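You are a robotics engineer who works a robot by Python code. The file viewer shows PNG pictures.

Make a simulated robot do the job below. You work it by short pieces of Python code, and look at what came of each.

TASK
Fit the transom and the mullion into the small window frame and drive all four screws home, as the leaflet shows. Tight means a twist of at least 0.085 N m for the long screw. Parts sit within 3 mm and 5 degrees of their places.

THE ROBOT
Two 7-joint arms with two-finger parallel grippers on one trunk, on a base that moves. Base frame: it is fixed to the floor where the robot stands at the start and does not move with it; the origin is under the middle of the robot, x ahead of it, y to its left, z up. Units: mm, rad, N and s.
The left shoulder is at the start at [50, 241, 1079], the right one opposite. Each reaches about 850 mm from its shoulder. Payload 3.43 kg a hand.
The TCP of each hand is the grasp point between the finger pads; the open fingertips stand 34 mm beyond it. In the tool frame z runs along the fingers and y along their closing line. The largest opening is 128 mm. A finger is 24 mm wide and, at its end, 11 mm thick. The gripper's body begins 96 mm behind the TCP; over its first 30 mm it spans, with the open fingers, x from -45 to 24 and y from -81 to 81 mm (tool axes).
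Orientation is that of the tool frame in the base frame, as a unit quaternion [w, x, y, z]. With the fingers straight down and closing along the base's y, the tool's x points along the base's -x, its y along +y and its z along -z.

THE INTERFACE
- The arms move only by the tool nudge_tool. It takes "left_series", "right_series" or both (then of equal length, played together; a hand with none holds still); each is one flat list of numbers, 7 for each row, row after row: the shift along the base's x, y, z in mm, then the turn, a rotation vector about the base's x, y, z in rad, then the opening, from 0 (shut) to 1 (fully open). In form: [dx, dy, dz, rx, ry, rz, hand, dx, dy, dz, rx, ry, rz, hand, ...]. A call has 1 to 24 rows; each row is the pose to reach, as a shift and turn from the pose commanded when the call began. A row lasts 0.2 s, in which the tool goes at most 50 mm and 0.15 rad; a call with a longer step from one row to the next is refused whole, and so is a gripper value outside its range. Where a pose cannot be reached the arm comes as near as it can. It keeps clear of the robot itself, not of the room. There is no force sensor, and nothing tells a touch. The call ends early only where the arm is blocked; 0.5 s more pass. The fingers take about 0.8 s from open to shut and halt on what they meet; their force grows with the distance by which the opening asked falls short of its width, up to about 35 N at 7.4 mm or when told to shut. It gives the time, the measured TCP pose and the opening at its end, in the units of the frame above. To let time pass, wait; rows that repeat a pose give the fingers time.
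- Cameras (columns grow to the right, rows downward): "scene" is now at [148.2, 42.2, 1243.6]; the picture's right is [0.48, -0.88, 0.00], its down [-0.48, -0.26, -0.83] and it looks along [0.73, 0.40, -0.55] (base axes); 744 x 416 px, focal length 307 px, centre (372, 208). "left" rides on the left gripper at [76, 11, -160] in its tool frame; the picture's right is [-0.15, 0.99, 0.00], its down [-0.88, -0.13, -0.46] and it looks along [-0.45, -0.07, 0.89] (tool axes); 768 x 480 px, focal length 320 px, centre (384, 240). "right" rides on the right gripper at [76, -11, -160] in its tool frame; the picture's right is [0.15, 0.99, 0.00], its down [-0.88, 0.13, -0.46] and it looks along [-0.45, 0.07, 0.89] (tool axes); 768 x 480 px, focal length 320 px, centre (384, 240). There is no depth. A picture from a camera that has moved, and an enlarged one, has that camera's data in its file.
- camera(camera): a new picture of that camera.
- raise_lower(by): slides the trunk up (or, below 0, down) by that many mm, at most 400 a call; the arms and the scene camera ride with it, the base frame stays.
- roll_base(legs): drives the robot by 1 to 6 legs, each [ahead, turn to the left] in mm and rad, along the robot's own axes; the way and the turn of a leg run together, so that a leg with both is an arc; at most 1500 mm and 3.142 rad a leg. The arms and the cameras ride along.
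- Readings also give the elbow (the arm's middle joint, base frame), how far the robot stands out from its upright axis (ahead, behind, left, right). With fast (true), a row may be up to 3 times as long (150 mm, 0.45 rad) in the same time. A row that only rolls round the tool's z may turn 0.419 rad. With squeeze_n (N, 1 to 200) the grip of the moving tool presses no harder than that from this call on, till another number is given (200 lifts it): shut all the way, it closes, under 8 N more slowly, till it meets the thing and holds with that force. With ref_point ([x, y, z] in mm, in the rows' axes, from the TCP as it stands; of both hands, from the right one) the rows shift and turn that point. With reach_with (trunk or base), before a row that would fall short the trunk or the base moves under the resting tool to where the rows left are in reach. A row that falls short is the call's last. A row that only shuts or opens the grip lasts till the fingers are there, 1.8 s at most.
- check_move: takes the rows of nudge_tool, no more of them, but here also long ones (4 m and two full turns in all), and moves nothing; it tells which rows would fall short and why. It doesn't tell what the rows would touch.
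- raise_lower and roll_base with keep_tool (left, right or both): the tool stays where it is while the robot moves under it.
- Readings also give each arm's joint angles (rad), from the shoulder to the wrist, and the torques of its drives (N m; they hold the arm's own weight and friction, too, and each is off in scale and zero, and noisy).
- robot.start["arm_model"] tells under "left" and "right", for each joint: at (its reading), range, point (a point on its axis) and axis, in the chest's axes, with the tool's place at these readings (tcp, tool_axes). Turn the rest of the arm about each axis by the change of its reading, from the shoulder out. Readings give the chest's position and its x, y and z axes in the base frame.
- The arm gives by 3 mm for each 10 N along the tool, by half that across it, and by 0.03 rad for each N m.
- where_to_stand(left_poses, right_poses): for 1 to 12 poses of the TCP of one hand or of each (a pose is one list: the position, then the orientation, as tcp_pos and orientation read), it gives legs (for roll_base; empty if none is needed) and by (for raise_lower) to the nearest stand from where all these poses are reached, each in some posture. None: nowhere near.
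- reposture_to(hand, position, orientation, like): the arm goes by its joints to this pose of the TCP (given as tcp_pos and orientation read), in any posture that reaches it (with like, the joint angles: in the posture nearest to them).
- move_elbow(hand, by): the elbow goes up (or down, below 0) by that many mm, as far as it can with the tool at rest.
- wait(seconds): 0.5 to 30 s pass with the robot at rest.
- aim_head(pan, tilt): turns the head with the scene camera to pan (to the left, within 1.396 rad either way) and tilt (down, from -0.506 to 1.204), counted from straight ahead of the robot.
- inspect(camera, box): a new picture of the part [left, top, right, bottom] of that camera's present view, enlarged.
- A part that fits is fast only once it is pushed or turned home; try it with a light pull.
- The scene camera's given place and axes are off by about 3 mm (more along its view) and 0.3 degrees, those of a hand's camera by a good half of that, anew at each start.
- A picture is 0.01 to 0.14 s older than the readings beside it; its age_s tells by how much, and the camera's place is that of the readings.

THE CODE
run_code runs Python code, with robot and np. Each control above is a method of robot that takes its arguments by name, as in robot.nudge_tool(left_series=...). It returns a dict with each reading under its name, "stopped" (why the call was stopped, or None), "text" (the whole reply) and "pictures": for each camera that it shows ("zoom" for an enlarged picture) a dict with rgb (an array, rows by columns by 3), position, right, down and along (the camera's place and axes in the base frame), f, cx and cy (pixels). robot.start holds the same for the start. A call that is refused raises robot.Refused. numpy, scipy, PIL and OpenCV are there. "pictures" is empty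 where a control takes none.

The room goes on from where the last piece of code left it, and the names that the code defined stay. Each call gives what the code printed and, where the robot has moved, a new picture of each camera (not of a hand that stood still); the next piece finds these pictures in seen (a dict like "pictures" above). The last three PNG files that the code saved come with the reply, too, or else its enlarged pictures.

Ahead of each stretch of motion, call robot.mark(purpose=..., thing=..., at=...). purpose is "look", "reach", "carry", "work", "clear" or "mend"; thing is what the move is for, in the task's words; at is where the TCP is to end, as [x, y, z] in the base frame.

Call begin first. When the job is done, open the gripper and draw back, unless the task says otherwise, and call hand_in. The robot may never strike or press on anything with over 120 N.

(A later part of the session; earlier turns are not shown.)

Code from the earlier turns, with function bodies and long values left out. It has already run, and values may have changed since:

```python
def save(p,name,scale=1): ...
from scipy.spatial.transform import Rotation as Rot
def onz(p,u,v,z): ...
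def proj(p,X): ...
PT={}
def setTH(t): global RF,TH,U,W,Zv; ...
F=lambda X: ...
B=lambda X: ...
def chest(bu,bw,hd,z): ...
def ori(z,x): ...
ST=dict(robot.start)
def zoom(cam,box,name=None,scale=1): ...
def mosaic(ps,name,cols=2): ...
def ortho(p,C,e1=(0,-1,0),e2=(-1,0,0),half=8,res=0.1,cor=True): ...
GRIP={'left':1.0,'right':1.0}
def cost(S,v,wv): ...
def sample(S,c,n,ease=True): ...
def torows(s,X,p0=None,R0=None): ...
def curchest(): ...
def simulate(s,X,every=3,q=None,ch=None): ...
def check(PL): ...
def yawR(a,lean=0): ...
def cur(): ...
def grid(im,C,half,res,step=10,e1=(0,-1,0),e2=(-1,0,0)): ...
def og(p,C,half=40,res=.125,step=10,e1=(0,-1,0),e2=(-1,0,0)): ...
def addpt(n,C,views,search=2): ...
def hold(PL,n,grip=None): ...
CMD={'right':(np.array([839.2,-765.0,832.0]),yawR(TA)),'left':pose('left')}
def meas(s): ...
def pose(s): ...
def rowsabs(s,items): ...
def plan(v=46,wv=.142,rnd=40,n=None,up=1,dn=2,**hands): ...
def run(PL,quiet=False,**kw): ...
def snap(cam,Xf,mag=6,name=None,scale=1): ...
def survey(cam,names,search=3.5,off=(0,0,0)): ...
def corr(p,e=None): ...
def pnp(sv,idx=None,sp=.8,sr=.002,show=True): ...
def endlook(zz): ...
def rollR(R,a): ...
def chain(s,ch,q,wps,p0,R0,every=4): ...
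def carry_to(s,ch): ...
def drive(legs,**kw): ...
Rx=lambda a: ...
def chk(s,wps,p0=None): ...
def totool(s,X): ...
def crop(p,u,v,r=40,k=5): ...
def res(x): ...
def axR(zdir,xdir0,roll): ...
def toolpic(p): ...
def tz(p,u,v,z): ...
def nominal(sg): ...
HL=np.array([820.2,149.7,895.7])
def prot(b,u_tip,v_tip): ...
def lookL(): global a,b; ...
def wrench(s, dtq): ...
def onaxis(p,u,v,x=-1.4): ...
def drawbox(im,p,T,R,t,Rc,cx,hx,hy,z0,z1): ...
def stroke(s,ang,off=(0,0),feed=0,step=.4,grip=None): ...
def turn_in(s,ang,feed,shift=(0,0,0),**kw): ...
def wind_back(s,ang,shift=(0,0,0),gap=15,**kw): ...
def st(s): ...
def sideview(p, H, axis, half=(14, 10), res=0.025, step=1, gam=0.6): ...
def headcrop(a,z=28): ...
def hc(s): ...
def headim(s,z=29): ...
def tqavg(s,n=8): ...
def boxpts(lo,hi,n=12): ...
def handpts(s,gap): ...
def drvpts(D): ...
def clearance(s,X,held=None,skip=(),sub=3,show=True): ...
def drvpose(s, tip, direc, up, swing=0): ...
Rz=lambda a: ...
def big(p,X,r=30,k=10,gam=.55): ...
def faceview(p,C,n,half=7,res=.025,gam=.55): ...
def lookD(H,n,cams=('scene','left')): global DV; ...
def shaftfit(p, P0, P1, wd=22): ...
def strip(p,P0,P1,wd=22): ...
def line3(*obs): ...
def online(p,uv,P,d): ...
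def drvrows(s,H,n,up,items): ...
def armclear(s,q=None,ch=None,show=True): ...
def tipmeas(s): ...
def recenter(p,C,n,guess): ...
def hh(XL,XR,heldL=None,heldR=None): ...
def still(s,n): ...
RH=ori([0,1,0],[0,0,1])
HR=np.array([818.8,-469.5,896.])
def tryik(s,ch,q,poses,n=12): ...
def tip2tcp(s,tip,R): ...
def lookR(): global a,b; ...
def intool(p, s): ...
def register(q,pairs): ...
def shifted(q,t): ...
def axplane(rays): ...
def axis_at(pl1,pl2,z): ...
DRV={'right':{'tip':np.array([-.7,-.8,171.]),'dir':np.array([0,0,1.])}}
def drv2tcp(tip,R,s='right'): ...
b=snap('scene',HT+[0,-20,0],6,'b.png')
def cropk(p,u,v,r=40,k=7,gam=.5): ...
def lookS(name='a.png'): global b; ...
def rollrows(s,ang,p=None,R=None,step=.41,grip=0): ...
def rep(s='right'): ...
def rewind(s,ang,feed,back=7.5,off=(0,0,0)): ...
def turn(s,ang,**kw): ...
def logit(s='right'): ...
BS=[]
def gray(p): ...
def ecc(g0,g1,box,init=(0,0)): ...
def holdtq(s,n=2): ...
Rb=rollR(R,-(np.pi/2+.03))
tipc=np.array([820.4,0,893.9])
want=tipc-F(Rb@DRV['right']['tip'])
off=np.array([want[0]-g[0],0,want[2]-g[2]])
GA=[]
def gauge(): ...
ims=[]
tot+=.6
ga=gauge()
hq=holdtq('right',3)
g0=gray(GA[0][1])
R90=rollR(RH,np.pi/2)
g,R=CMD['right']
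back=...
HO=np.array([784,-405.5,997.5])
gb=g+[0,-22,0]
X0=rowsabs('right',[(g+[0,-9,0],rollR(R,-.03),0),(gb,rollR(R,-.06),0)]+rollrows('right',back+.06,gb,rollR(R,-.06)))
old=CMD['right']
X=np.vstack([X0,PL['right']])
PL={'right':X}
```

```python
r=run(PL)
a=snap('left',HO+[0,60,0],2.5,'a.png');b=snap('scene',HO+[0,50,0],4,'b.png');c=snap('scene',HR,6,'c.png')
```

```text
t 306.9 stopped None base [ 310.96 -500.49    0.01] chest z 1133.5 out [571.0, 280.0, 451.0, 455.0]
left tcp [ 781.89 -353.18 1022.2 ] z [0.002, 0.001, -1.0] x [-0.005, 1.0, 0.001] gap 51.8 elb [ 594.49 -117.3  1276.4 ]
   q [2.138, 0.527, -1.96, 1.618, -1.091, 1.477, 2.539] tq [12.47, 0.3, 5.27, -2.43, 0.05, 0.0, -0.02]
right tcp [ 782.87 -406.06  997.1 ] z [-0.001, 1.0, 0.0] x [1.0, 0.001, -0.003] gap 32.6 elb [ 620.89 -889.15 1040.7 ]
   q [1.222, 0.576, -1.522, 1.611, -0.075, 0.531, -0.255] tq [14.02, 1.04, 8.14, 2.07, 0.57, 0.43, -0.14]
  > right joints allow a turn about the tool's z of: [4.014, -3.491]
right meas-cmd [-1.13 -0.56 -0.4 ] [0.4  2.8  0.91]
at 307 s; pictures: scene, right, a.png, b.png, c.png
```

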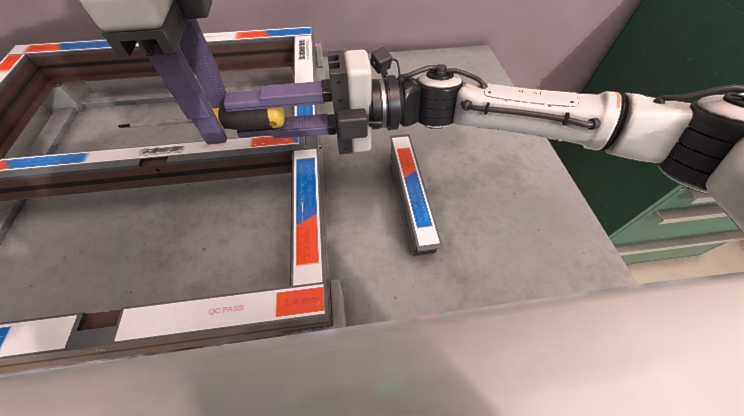

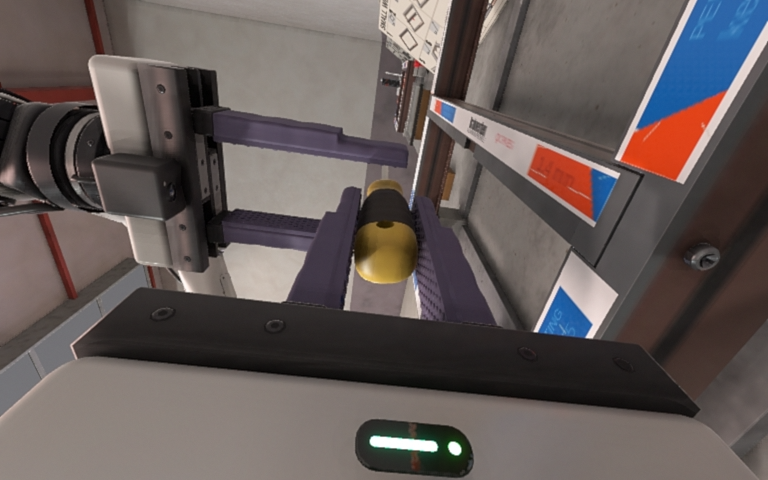

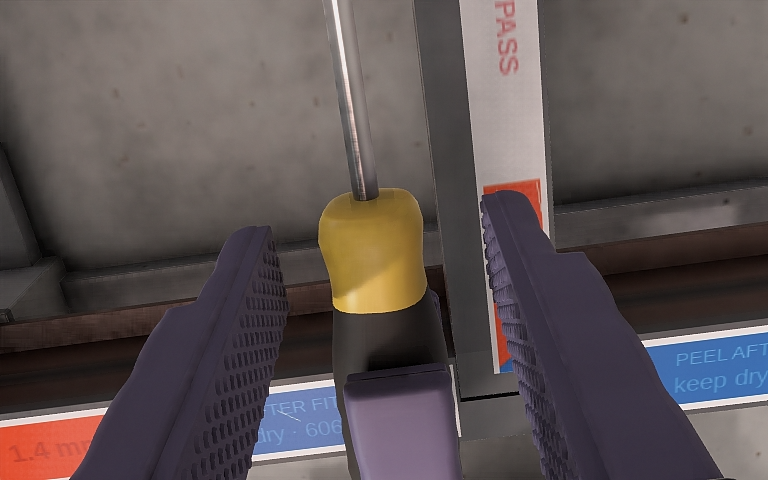

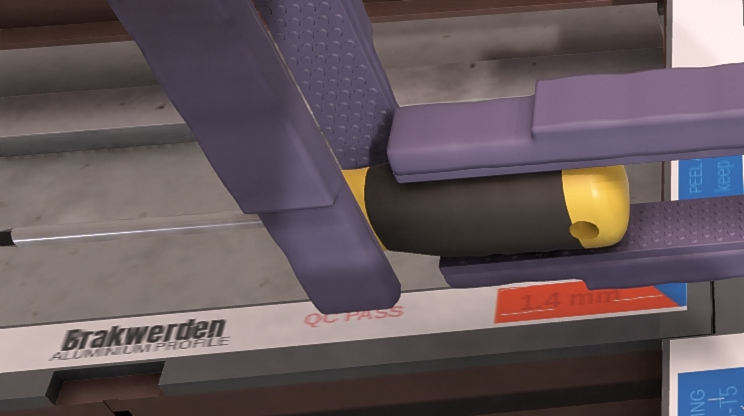

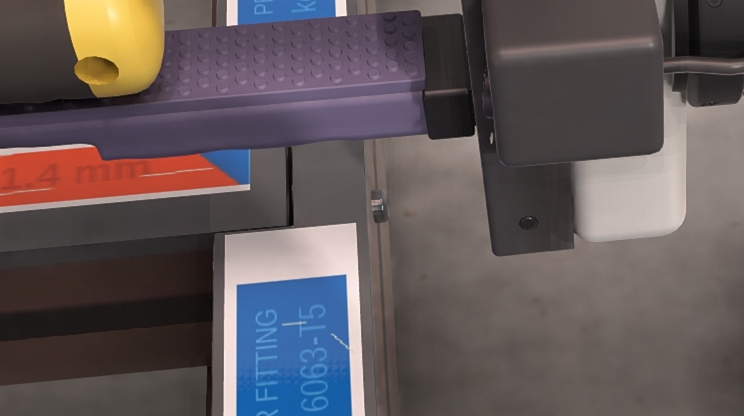

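```python
for z in(21.5,25): print(z,'root',tz(a,366,198,z),'shaft',tz(a,338,5,z),'R fingertip',tz(a,345,375,z-26),tz(a,447,364,z-26))
TL,RLm=meas('left');print('by readings',RLm.T@B(tipmeas('right')-TL))
c=snap('right',HO+[0,55,0],3,'c.png');q=toolpic(c)
```

```text
21.5 root [18.3  -1.03 21.5 ] shaft [61.01 -0.13 21.5 ] R fingertip [-13.79 -10.47  -4.5 ] [-14.39  12.65  -4.5 ]
25 root [17.21 -1.29 25.  ] shaft [60.74 -0.37 25.  ] R fingertip [-15.78 -10.97  -1.  ] [-16.39  12.66  -1.  ]
by readings [118.09   0.72  24.37]
at 307 s; pictures: c.png
```

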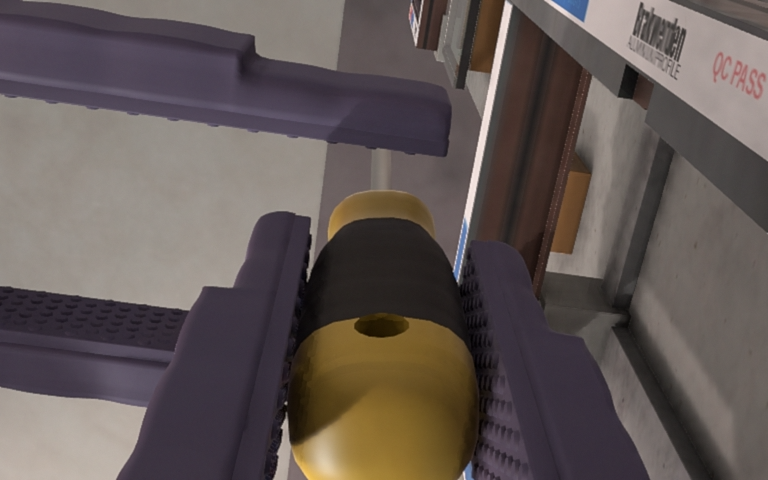

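```python
r=run({'left':rowsabs('left',[(None,None,0)]*3)},quiet=True);print('left gap',ST['left_finger_gap'])
print({k:F(PT[k]).round(1).tolist() for k in PT if k.startswith('p_M') or k in('g_Mb','FH','Thole','p_Tn1','p_Tn2')})
MC=np.array([764,-622.5,837.4])
m1=snap('scene',MC+[-95,0,0],6,'a.png');m2=snap('scene',MC+[95,0,0],6,'b.png')
for p in(m1,m2): print({k:proj(corr(p),PT[k]).round(1).tolist() for k in('p_Mt1','p_Mt2','p_Mt3','p_Mt4')})
```

```text
left gap 23.8
{'FH': [539.3, -219.8, 896.0], 'g_Mb': [652.7, -606.7, 782.4], 'p_M1': [637.2, -604.0, 837.5], 'p_M2': [638.3, -642.8, 837.5], 'Thole': [899.2, -748.2, 822.2], 'p_Mt1': [645.3, -608.7, 837.4], 'p_Mt2': [645.9, -640.1, 837.4], 'p_Mt3': [881.2, -605.5, 837.5], 'p_Mt4': [881.6, -637.5, 837.5], 'p_Tn1': [917.5, -789.4, 837.5], 'p_Tn2': [876.2, -787.0, 837.5]}
{'p_Mt1': [340.8, 293.0], 'p_Mt2': [458.2, 276.5], 'p_Mt3': [175.7, -348.1], 'p_Mt4': [271.0, -357.8]}
{'p_Mt1': [472.5, 812.8], 'p_Mt2': [591.0, 796.1], 'p_Mt3': [305.8, 165.5], 'p_Mt4': [402.0, 155.7]}
at 308 s; pictures: scene, left, a.png, b.png
```

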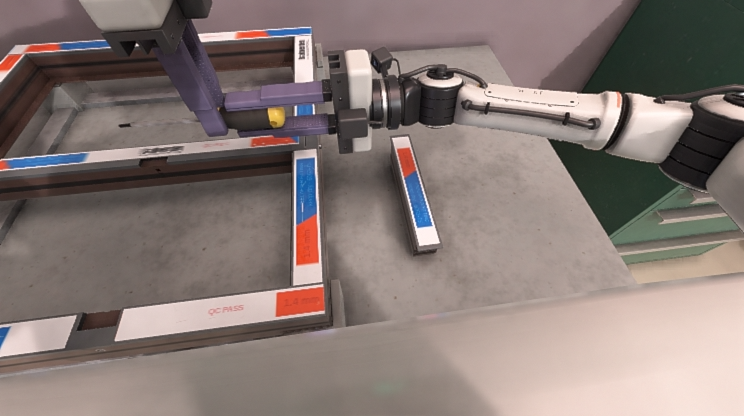

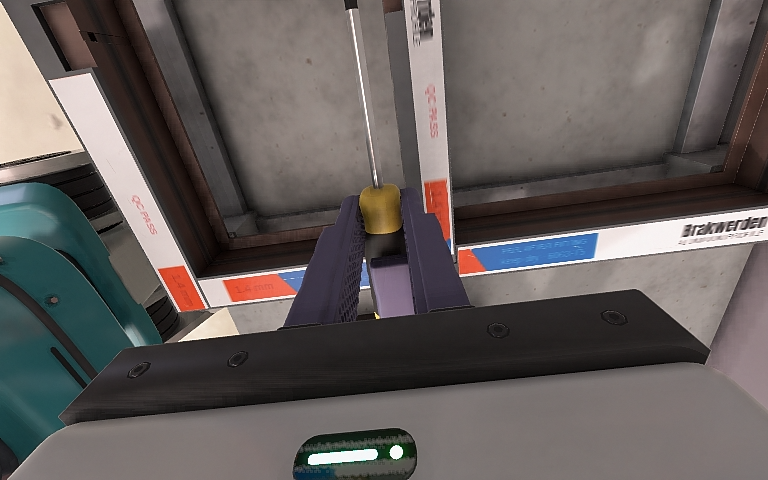

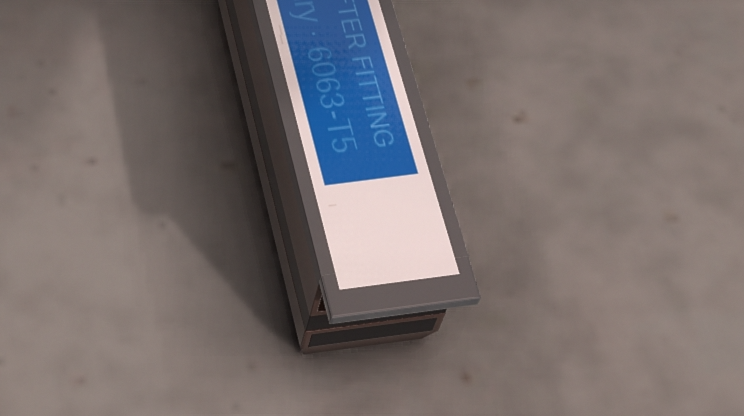

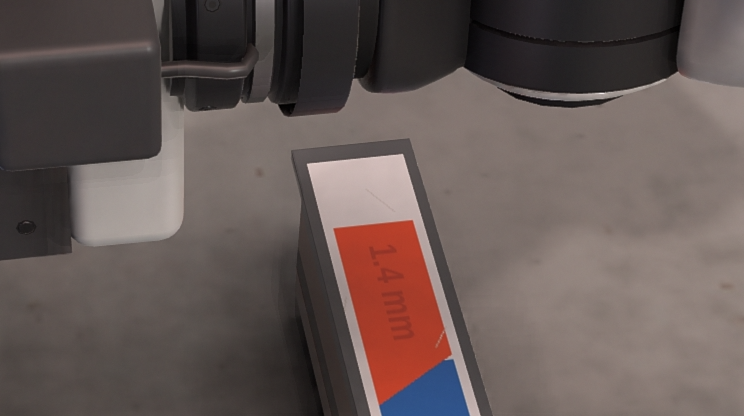

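```python
def zz(p,u,v,z): return F(onz(corr(p),u,v,z)).round(1)
print('tape',zz(m1,339.5,289.5,837.4),zz(m1,459,274,837.4),zz(m2,307,163,837.4),zz(m2,403.5,154,837.4))
print('front top corners',zz(m1,330,318,837.4),zz(m1,480,298,837.4),'rear',zz(m2,292.5,151.5,837.4),zz(m2,409,139,837.4))
print('front body foot',zz(m1,303,351,782.4),'front tab root',zz(m1,319,280,831.4),'rear tab root',zz(m2,302,199,831.4))
n1=snap('scene',[570,-219,905],6,'a.png');n2=snap('scene',[805,-219,905],6,'b.png')
save(np.hstack([cropk(m1,370,300,100,4,.6),cropk(m2,340,200,100,4,.6)]),'c.png')
```

```text
tape [ 646.3 -608.6  837.4] [ 646.6 -640.5  837.4] [ 882.4 -606.1  837.4] [ 882.4 -638.2  837.4]
front top corners [ 638.7 -604.4  837.4] [ 639.2 -644.1  837.4] rear [ 888.3 -602.2  837.4] [ 889.1 -641.3  837.4]
front body foot [ 654.2 -607.1  782.4] front tab root [ 652.5 -605.3  831.4] rear tab root [ 872.4 -603.1  831.4]
at 308 s; pictures: a.png, b.png, c.png
```

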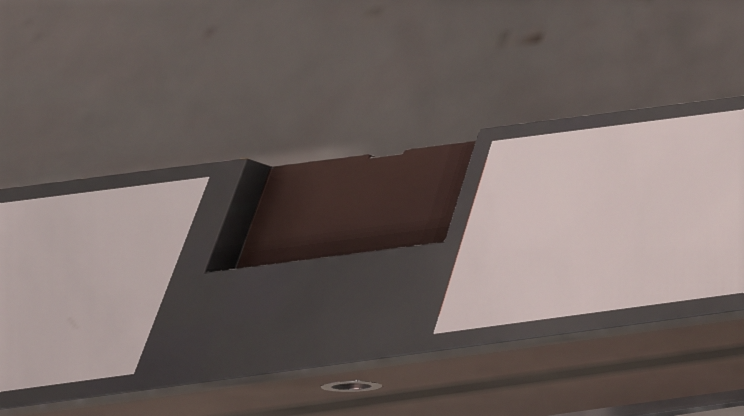

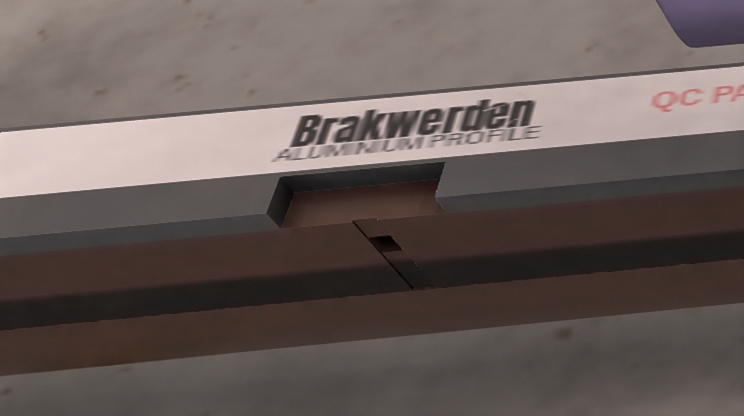

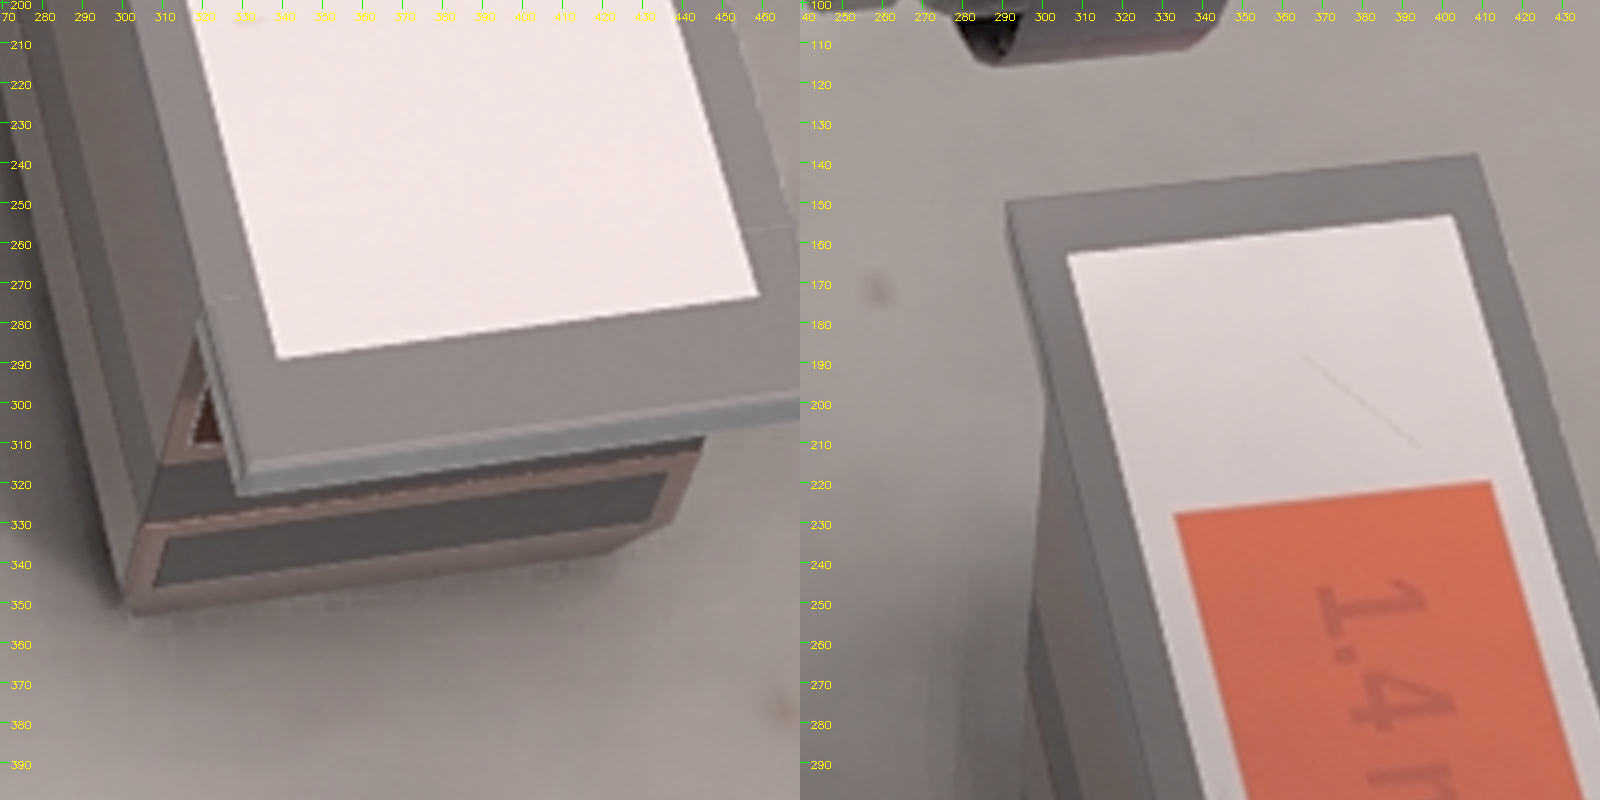

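```python
print('front notch: front edge',zz(n1,205,272,911.6),zz(n1,443,243,911.6),'inner edge',zz(n1,245,159,911.6),zz(n1,482,129,911.6),'floor end',zz(n1,271,166,905.6),zz(n1,475,141,905.6),'outer edge',zz(n1,372,371,911.6))
print('transom notch: back edge',zz(n2,280,177,911.6),zz(n2,443,162,911.6),'front edge',zz(n2,267,215,911.6),zz(n2,436,198,911.6),'floor front',zz(n2,281,228,905.6),zz(n2,445,212,905.6),'rear edge',zz(n2,360,97,911.6))
print('seam',zz(m1,325,273.5,837.4),zz(m1,463,257,837.4))
l1=snap('left',[568,-219,905],6,'a.png');l2=snap('left',[803,-250,905],6,'b.png')
```

```text
front notch: front edge [ 559.8 -198.6  911.6] [ 559.4 -239.6  911.6] inner edge [ 580.  -198.2  911.6] [ 580.  -240.3  911.6] floor end [ 580.3 -198.3  905.6] [ 580.1 -235.2  905.6] outer edge [ 538.4 -234.2  911.6]
transom notch: back edge [ 812.4 -198.4  911.6] [ 812.4 -238.8  911.6] front edge [ 799.3 -198.7  911.6] [ 799.7 -239.8  911.6] floor front [ 800.2 -198.3  905.6] [ 800.4 -238.7  905.6] rear edge [ 839.4 -211.6  911.6]
seam [ 651.3 -605.8  837.4] [ 651.3 -642.8  837.4]
at 308 s; pictures: a.png, b.png
```

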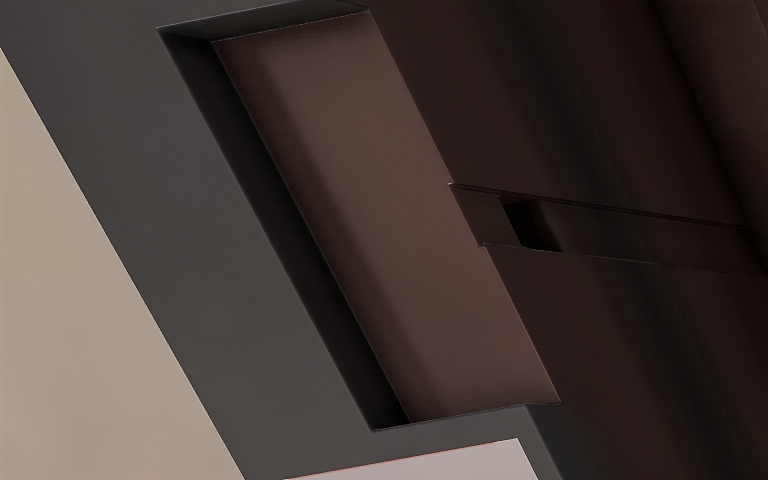

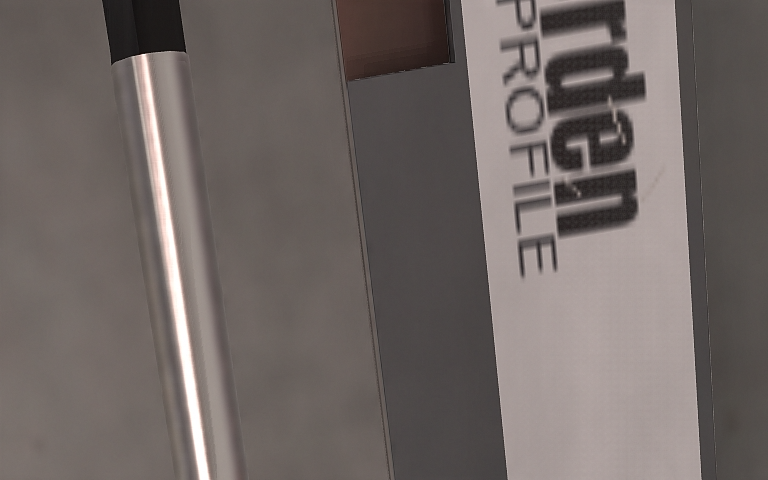

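```python
DRV={'left':{'tip':np.array([118.,0,22.]),'dir':np.array([1.,0,0])}}
yM=np.arctan2(2.4,236);MG=np.array([741.,-623.6,828.])
RM=yawR(np.pi+yM);g,R=CMD['right'];gl,Rl=CMD['left']
old=GRIP['right'];GRIP['right']=54/128
P1=plan(right=[(g+[0,-78,0],R,56)],v=30,up=1,dn=0)['right']
oldc=CMD['right'];CMD['right']=(g+[0,-78,0],R);GRIP['right']=56/128
P2=plan(right=[((768,-570,1000),ori([0,.7,-.7],[0,.7,.7]),64),(MG+[0,0,160],RM,70)],left=[(gl,yawR(0),0),(gl+[0,10,0],yawR(-np.pi/2-.04),0)],wv=.147,rnd=20,up=0,dn=1)
CMD['right']=oldc;GRIP['right']=old
XR=np.vstack([rowsabs('right',[(None,None,54)]),P1,P2['right']]);XL=np.vstack([still('left',1+len(P1)),P2['left']]);PL={'left':XL,'right':XR}
print(len(XR));clearance('right',XR);hh(XL[4:],XR[4:]);simulate('right',XR,every=4);simulate('left',XL,every=8);check(PL)
# driver against the right hand
from scipy.spatial import cKDTree
def hd(XL,XR,s='left'):
    P,rad=drvpts(DRV[s]);best=(1e9,);o='right' if s=='left' else 'left';XA,XB=(XL,XR) if s=='left' else (XR,XL)
    for i,(a_,b_) in enumerate(zip(XA,XB)):
        A=a_[:3]+P@(RF.T@Rot.from_quat(a_[3:7]).as_matrix()).T;Bp=b_[:3]+handpts(o,max(b_[7]*128,8))@(RF.T@Rot.from_quat(b_[3:7]).as_matrix()).T
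        d=(cKDTree(Bp).query(A)[0]-rad).min()
        if d<best[0]: best=(round(float(d),1),i)
    print('driver-other hand',best)
hd(XL[4:],XR[4:])
```

```text
29
right clearance {}
hand-hand (88.2, 0)
3 [ 784. -461.  998.] [ 1.21  0.72 -1.51  1.65 -0.07  0.63 -0.26] 0.0 elb [ 597. -927. 1049.]
7 [ 780. -506.  998.] [ 1.35  0.78 -1.56  1.59 -0.28  0.85 -0.39] 0.0 elb [ 594. -942. 1084.]
11 [ 774. -535.  999.] [ 1.52  0.81 -1.59  1.62 -0.58  0.97 -0.58] 0.0 elb [ 594. -949. 1122.]
15 [ 769. -565. 1000.] [ 1.67  0.87 -1.62  1.78 -0.89  0.99 -0.76] 0.0 elb [ 579. -964. 1155.]
19 [ 760. -585.  997.] [ 1.73  0.78 -1.6   1.7  -0.98  1.26 -1.17] 0.0 elb [ 597. -942. 1170.]
23 [ 751. -603.  993.] [ 1.79  0.67 -1.61  1.67 -1.1   1.48 -1.56] 0.0 elb [ 615. -914. 1189.]
27 [ 742. -621.  989.] [ 1.86  0.61 -1.64  1.8  -1.29  1.59 -1.89] 0.0 elb [ 620. -899. 1208.]
28 [ 741. -624.  988.] [ 1.86  0.61 -1.64  1.82 -1.31  1.6  -1.93] 0.0 elb [ 620. -899. 1210.]
7 [ 782. -352. 1021.] [ 2.1   0.54 -1.91  1.62 -1.13  1.51  2.15] 0.0 elb [ 599. -114. 1268.]
15 [ 782. -352. 1021.] [ 2.01  0.56 -1.79  1.62 -1.2   1.58  1.09] 0.0 elb [ 607. -108. 1247.]
23 [ 782. -346. 1021.] [ 1.94  0.59 -1.69  1.62 -1.26  1.65  0.02] 0.0 elb [ 610. -101. 1229.]
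28 [ 782. -342. 1021.] [ 1.9   0.6  -1.64  1.62 -1.29  1.68 -0.59] 0.0 elb [ 611.  -98. 1220.]
every row is in reach
driver-other hand (15.9, 0)
at 308 s; pictures: scene
```

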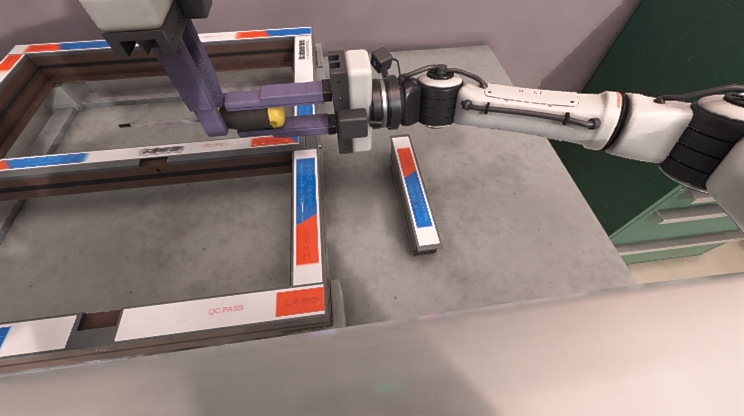

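```python
a0=zoom('left',[300,0,460,100]);a1=zoom('left',[320,170,448,250])
robot.mark(purpose='reach',thing='mullion',at=B(MG).tolist())
r=run({k:v[:1] for k,v in PL.items()},quiet=True);print(ST['left_finger_gap'],ST['right_finger_gap'])
b0=zoom('left',[300,0,460,100]);b1=zoom('left',[320,170,448,250])
mosaic([a0,b0,a1,b1],'a.png')
```

```text
23.8 54.6
at 309 s; pictures: scene, right, a.png
```

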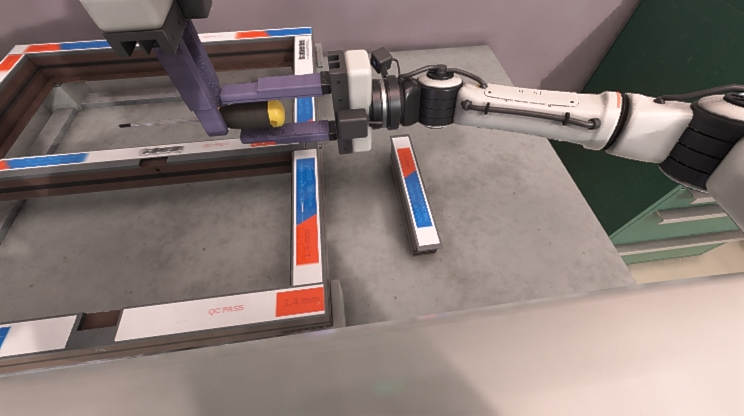

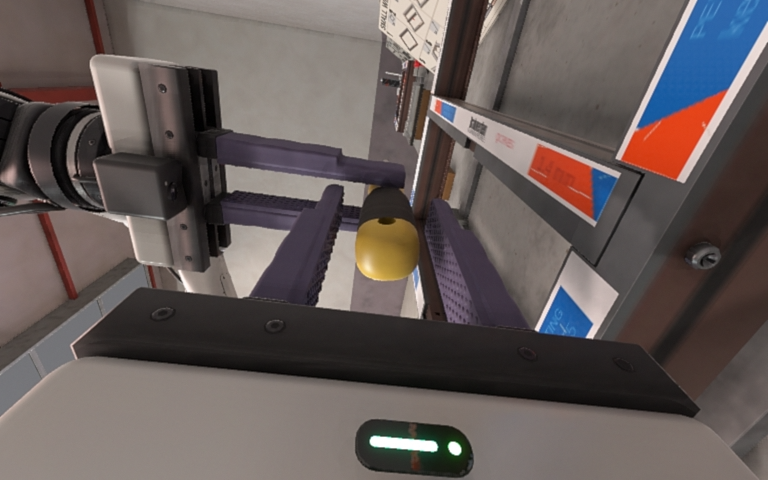

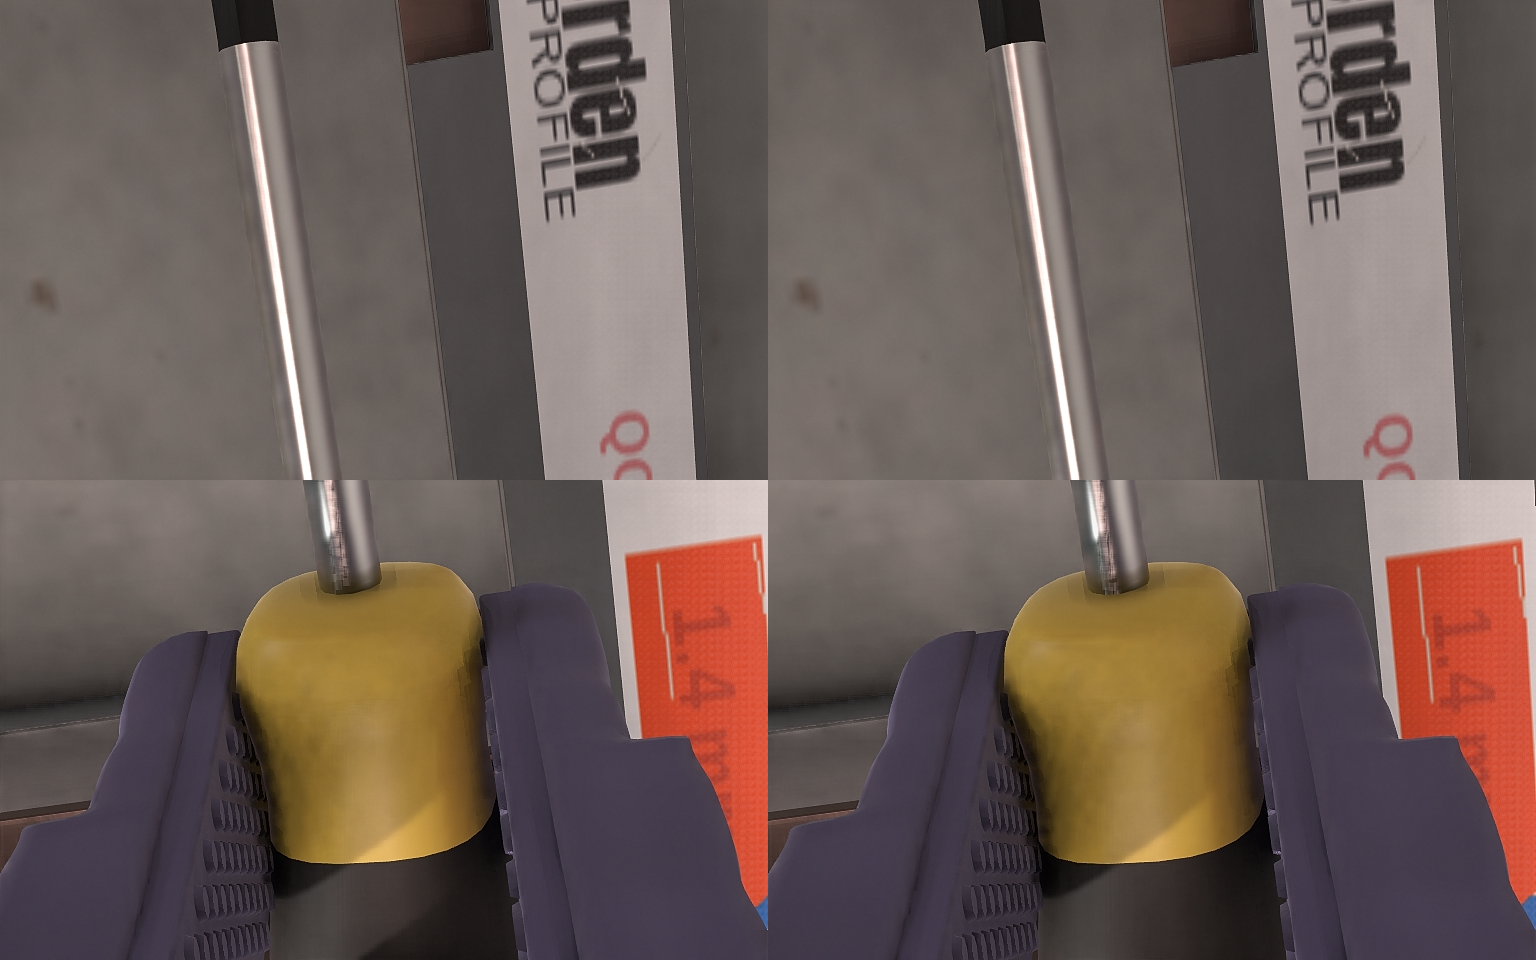

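```python
LREF=b0
r=run({k:v[1:] for k,v in PL.items()})
a=snap('right',[764,-622.5,837.4],1.6,'a.png')
im=ortho(a,np.array([764,-622.5,837.4]),(1,0,0),(0,-1,0),(140,35),.2);save(np.clip(255*(im/255.)**.6,0,255).astype(np.uint8),'b.png')
```

```text
t 316.2 stopped None base [ 311.56 -498.79    0.01] chest z 1139.3 out [537.0, 280.0, 462.0, 461.0]
left tcp [ 781.51 -341.62 1020.8 ] z [0.0, 0.003, -1.0] x [-0.042, -0.999, -0.003] gap 23.8 elb [ 613.07  -97.08 1220.7 ]
   q [1.874, 0.602, -1.614, 1.637, -1.314, 1.682, -0.576] tq [13.19, 0.36, 6.05, -1.19, 0.08, -0.04, 0.03]
right tcp [ 738.64 -623.45  987.9 ] z [0.006, -0.001, -1.0] x [-1.0, -0.012, -0.006] gap 69.7 elb [ 623.06 -899.25 1209.4 ]
   q [1.84, 0.609, -1.63, 1.841, -1.339, 1.606, -1.916] tq [13.1, 0.88, 6.86, -1.42, 0.08, -0.03, -0.05]
  > left joints allow a turn about the tool's z of: [2.443, -3.665]
  > right joints allow a turn about the tool's z of: [5.236, -1.047]
left meas-cmd [-0.76  0.64 -0.6 ] [ 2.79 -0.45 -1.89]
right meas-cmd [-2.36  0.15 -0.1 ] [-0.82 -5.95  2.06]
at 316 s; pictures: scene, right, left, a.png, b.png
```

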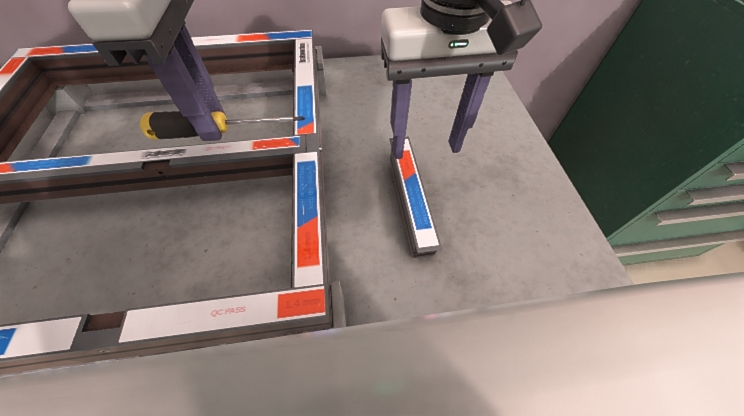

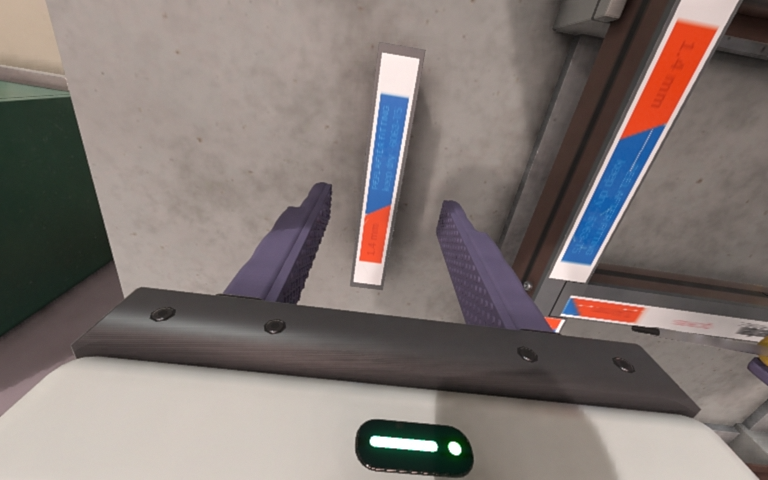

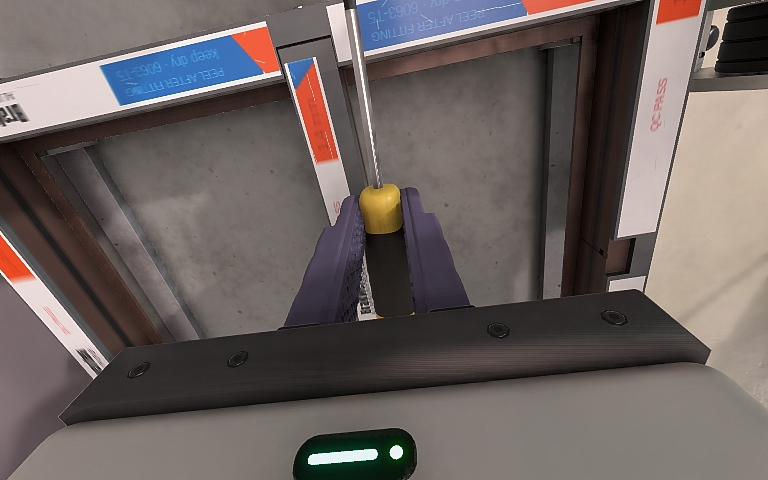

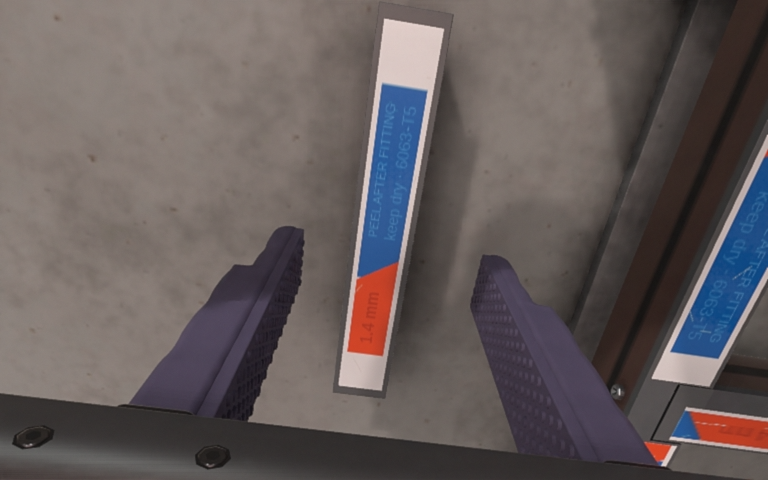

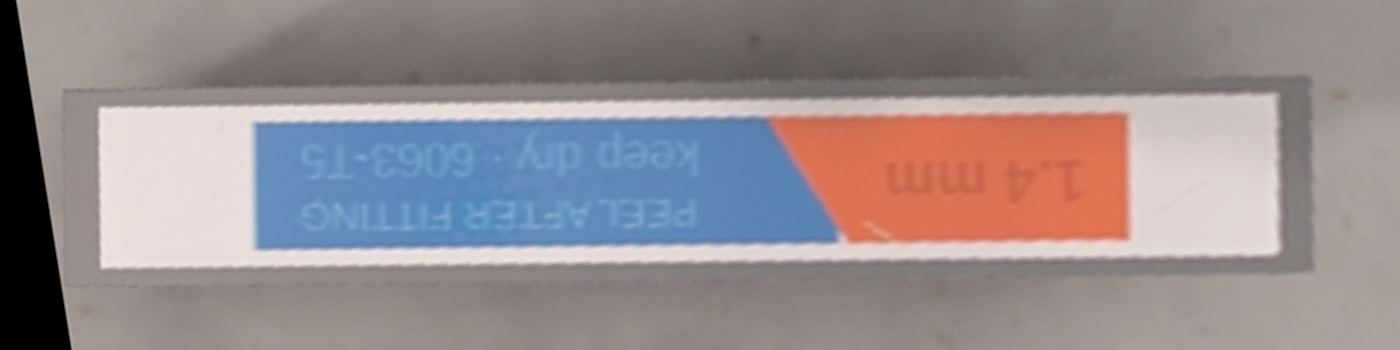

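```python
MG=np.array([740.5,-624.0,828.])
PL=plan(right=[(MG,RM,62)],v=42,dn=2)
X=np.vstack([PL['right'],rowsabs('right',[(MG,RM,0)]*4)])
r=run({'right':X})
a=zoom('right',[256,0,512,160],'a.png');b=snap('scene',MG,4,'b.png');MREF=a
```

```text
t 319.1 stopped None base [ 312.21 -499.4     0.01] chest z 1138.5 out [537.0, 280.0, 462.0, 464.0]
left tcp [ 781.51 -341.62 1020.8 ] z [0.0, 0.003, -1.0] x [-0.042, -0.999, -0.003] gap 23.8 elb [ 609.73  -96.74 1219.5 ]
   q [1.876, 0.602, -1.614, 1.637, -1.312, 1.684, -0.576] tq [13.44, -0.03, 6.09, -1.42, 0.07, -0.01, -0.01]
right tcp [ 740.1  -623.77  829.5 ] z [0.0, 0.0, -1.0] x [-1.0, -0.01, 0.0] gap 39.7 elb [ 631.79 -894.29 1132.7 ]
   q [1.571, 0.6, -1.81, 1.847, -1.635, 1.339, -1.888] tq [13.65, 0.69, 6.52, -0.05, 0.05, 0.02, -0.15]
  > right joints allow a turn about the tool's z of: [4.887, -1.047]
right meas-cmd [-0.4   0.23  1.5 ] [0.   0.   0.08]
at 319 s; pictures: scene, right, a.png, b.png
```

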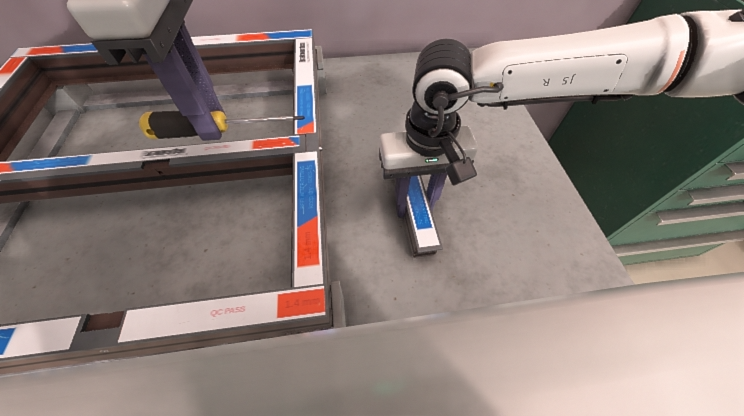

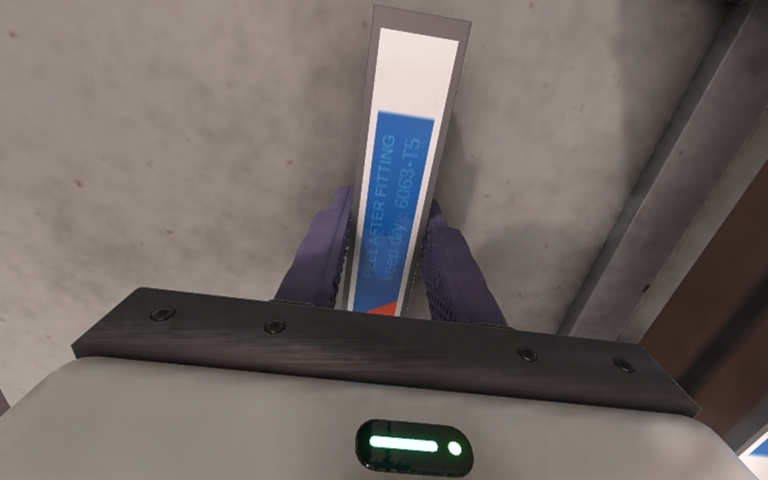

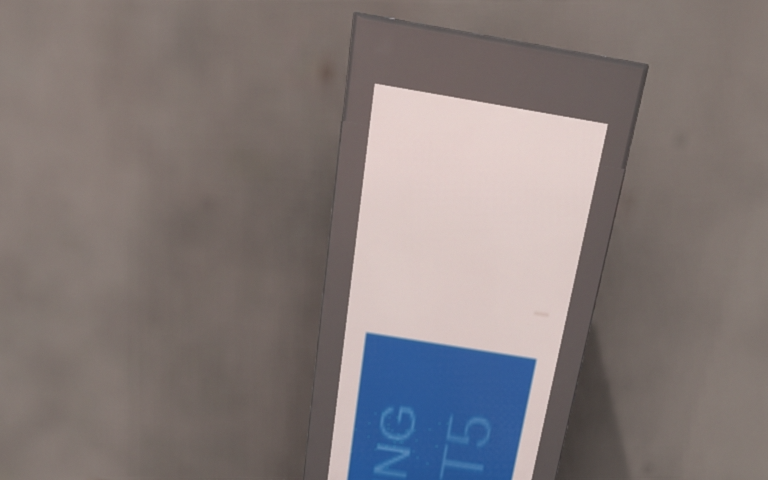

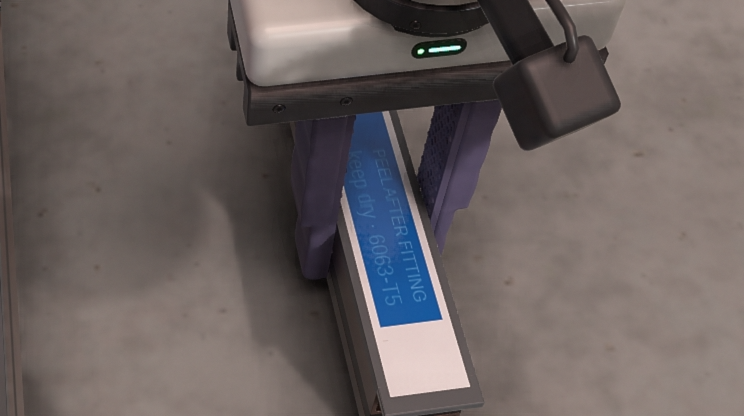

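```python
robot.mark(purpose='carry',thing='mullion',at=B([709,-219.3,902]).tolist())
r=run({'right':rowsabs('right',[(MG+[0,0,d],RM,0) for d in(4,13,27,43,55,60)])},quiet=True);print(ST['right_finger_gap'],meas('right')[0])
a=zoom('right',[256,0,512,160],'a.png');print(ecc(gray(MREF),gray(a),(370,300,560,470)))
```

```text
39.7 [ 738.78 -625.47  889.1 ]
(np.float32(-0.008605957), np.float32(-0.008544922), 0.9993693136581255)
at 321 s; pictures: scene, right, a.png
```

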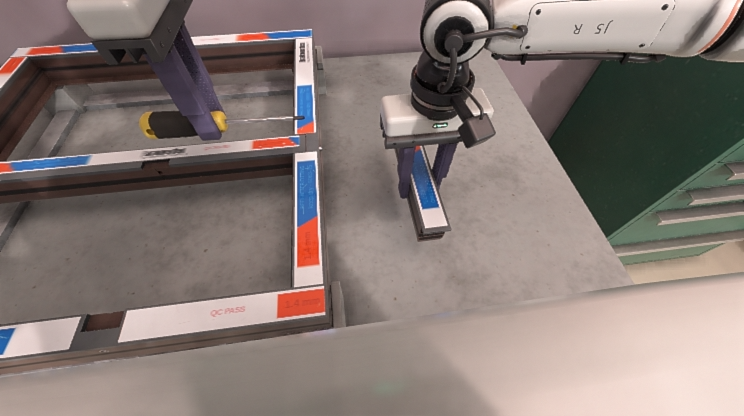

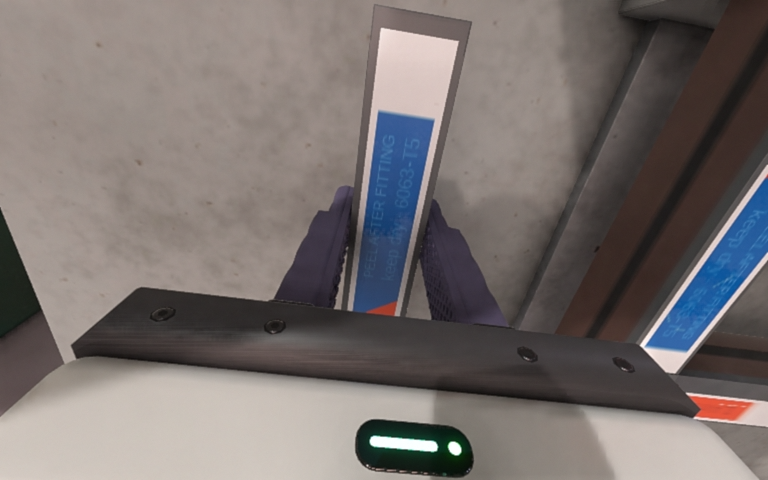

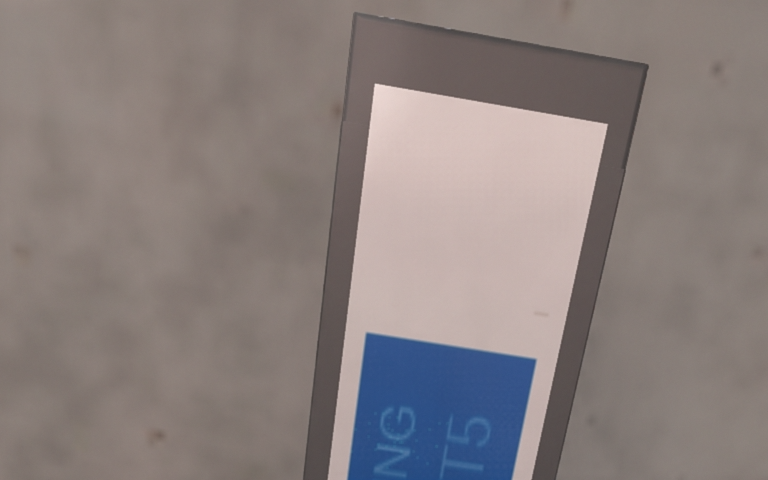

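```python
PL=plan(right=[((752,-660,950),yawR(np.pi/2),0),((762,-690,1015),yawR(0.01),0)],wv=.142,rnd=30)
print(len(PL['right']));hh(still('left',len(PL['right'])),PL['right']);hd(still('left',len(PL['right'])),PL['right']);qR=simulate('right',PL['right'],every=8);check(PL)
qL=np.array(ST['left_joint angles'])
HLh=HL+[0,1,0]
for bu,bw in((295,230),(280,250),(310,210)):
    ch=chest(bu,bw,0,1138);print('base',bu,bw)
    for o in tryik('right',ch,qR,[((bu+450,bw-190,1015),yawR(0)),((709,-219,902),yawR(0)),((650,100,1020),yawR(0)),((590,320,935),yawR(0)),((590,320,865),yawR(0))])[1:]: print('  R',o)
    ps=[((bu+470,bw+157,1021),yawR(-np.pi/2))]+[drvpose('left',HLh,[0,-1,0],[0,0,1],np.radians(a_)) for a_ in(0,-15,40,85)]
    for o in tryik('left',ch,qL,ps)[1:]: print('  L',o)
```

```text
24
hand-hand (120.7, 12)
driver-other hand (83.4, 0)
7 [ 748. -648.  929.] [ 1.76  0.68 -1.72  1.87 -1.44  1.5  -0.92] 0.0 elb [ 616. -917. 1183.]
15 [ 756. -671.  974.] [ 1.88  0.73 -1.73  1.83 -1.34  1.56  0.11] 0.0 elb [ 601. -929. 1209.]
23 [ 762. -690. 1015.] [ 2.    0.75 -1.77  1.78 -1.25  1.6   1.  ] 0.0 elb [ 587. -934. 1234.]
every row is in reach
base 295 230
  R ([1.88, 1.37, -1.93, 1.76, -1.52, 1.51, 0.38], np.float64(0.0), [423.0, -311.0, 1156.0])
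  R ([2.06, 0.68, -1.7, 2.07, -1.16, 1.55, 1.36], np.float64(0.0), [571.0, -190.0, 1254.0])
  R ([1.92, -0.07, -1.74, 1.79, -1.26, 1.31, 1.79], np.float64(0.0), [635.0, 31.0, 1242.0])
  R ([1.82, -0.12, -1.88, 1.79, -1.39, 1.2, 1.83], np.float64(0.0), [643.0, 44.0, 1207.0])
  L ([1.69, 0.21, -1.7, 1.26, -1.43, 1.51, -0.53], np.float64(0.0), [651.0, 516.0, 1171.0])
  L ([1.62, 0.03, -1.67, 0.79, -1.28, 1.73, -0.8], np.float64(0.0), [655.0, 460.0, 1153.0])
  L ([1.78, 0.32, -1.93, 1.96, -2.22, 1.32, 0.24], np.float64(0.0), [640.0, 552.0, 1194.0])
  L ([1.74, -0.17, -2.54, 1.97, -2.83, 1.84, 1.09], np.float64(0.016), [647.0, 407.0, 1173.0])
base 280 250
  R ([1.87, 1.34, -1.93, 1.66, -1.51, 1.5, 0.3], np.float64(0.0), [417.0, -289.0, 1158.0])
  R ([2.05, 0.73, -1.72, 2.04, -1.17, 1.57, 1.29], np.float64(0.0), [548.0, -183.0, 1248.0])
  R ([1.91, -0.0, -1.75, 1.82, -1.27, 1.32, 1.75], np.float64(0.0), [623.0, 29.0, 1239.0])
  R ([1.81, -0.04, -1.88, 1.82, -1.41, 1.21, 1.79], np.float64(0.0), [632.0, 41.0, 1204.0])
  L ([1.68, 0.12, -1.7, 1.12, -1.43, 1.51, -0.58], np.float64(0.0), [639.0, 508.0, 1168.0])
  L ([1.61, -0.13, -1.67, 0.52, -1.3, 1.76, -0.91], np.float64(0.0), [635.0, 433.0, 1148.0])
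  L ([1.79, 0.25, -1.94, 1.86, -2.18, 1.29, 0.22], np.float64(0.0), [629.0, 550.0, 1197.0])
  L ([1.73, -0.2, -2.53, 1.89, -2.83, 1.78, 1.07], np.float64(0.0), [630.0, 418.0, 1171.0])
base 310 210
  R ([1.89, 1.39, -1.93, 1.86, -1.53, 1.51, 0.46], np.float64(0.0), [431.0, -333.0, 1154.0])
  R ([2.06, 0.62, -1.69, 2.1, -1.14, 1.53, 1.44], np.float64(0.0), [593.0, -195.0, 1261.0])
  R ([1.94, -0.15, -1.73, 1.75, -1.24, 1.3, 1.82], np.float64(0.0), [645.0, 33.0, 1244.0])
  R ([1.83, -0.19, -1.87, 1.75, -1.36, 1.18, 1.86], np.float64(0.0), [652.0, 47.0, 1210.0])
  L ([1.69, 0.3, -1.7, 1.38, -1.44, 1.5, -0.5], np.float64(0.0), [660.0, 523.0, 1173.0])
  L ([1.63, 0.14, -1.68, 0.97, -1.27, 1.7, -0.74], np.float64(0.0), [669.0, 476.0, 1156.0])
  L ([1.77, 0.4, -1.93, 2.06, -2.25, 1.35, 0.25], np.float64(0.0), [649.0, 554.0, 1190.0])
  L ([1.74, -0.14, -2.54, 2.05, -2.83, 1.9, 1.1], np.float64(0.038), [663.0, 396.0, 1174.0])
at 321 s; pictures: scene
```

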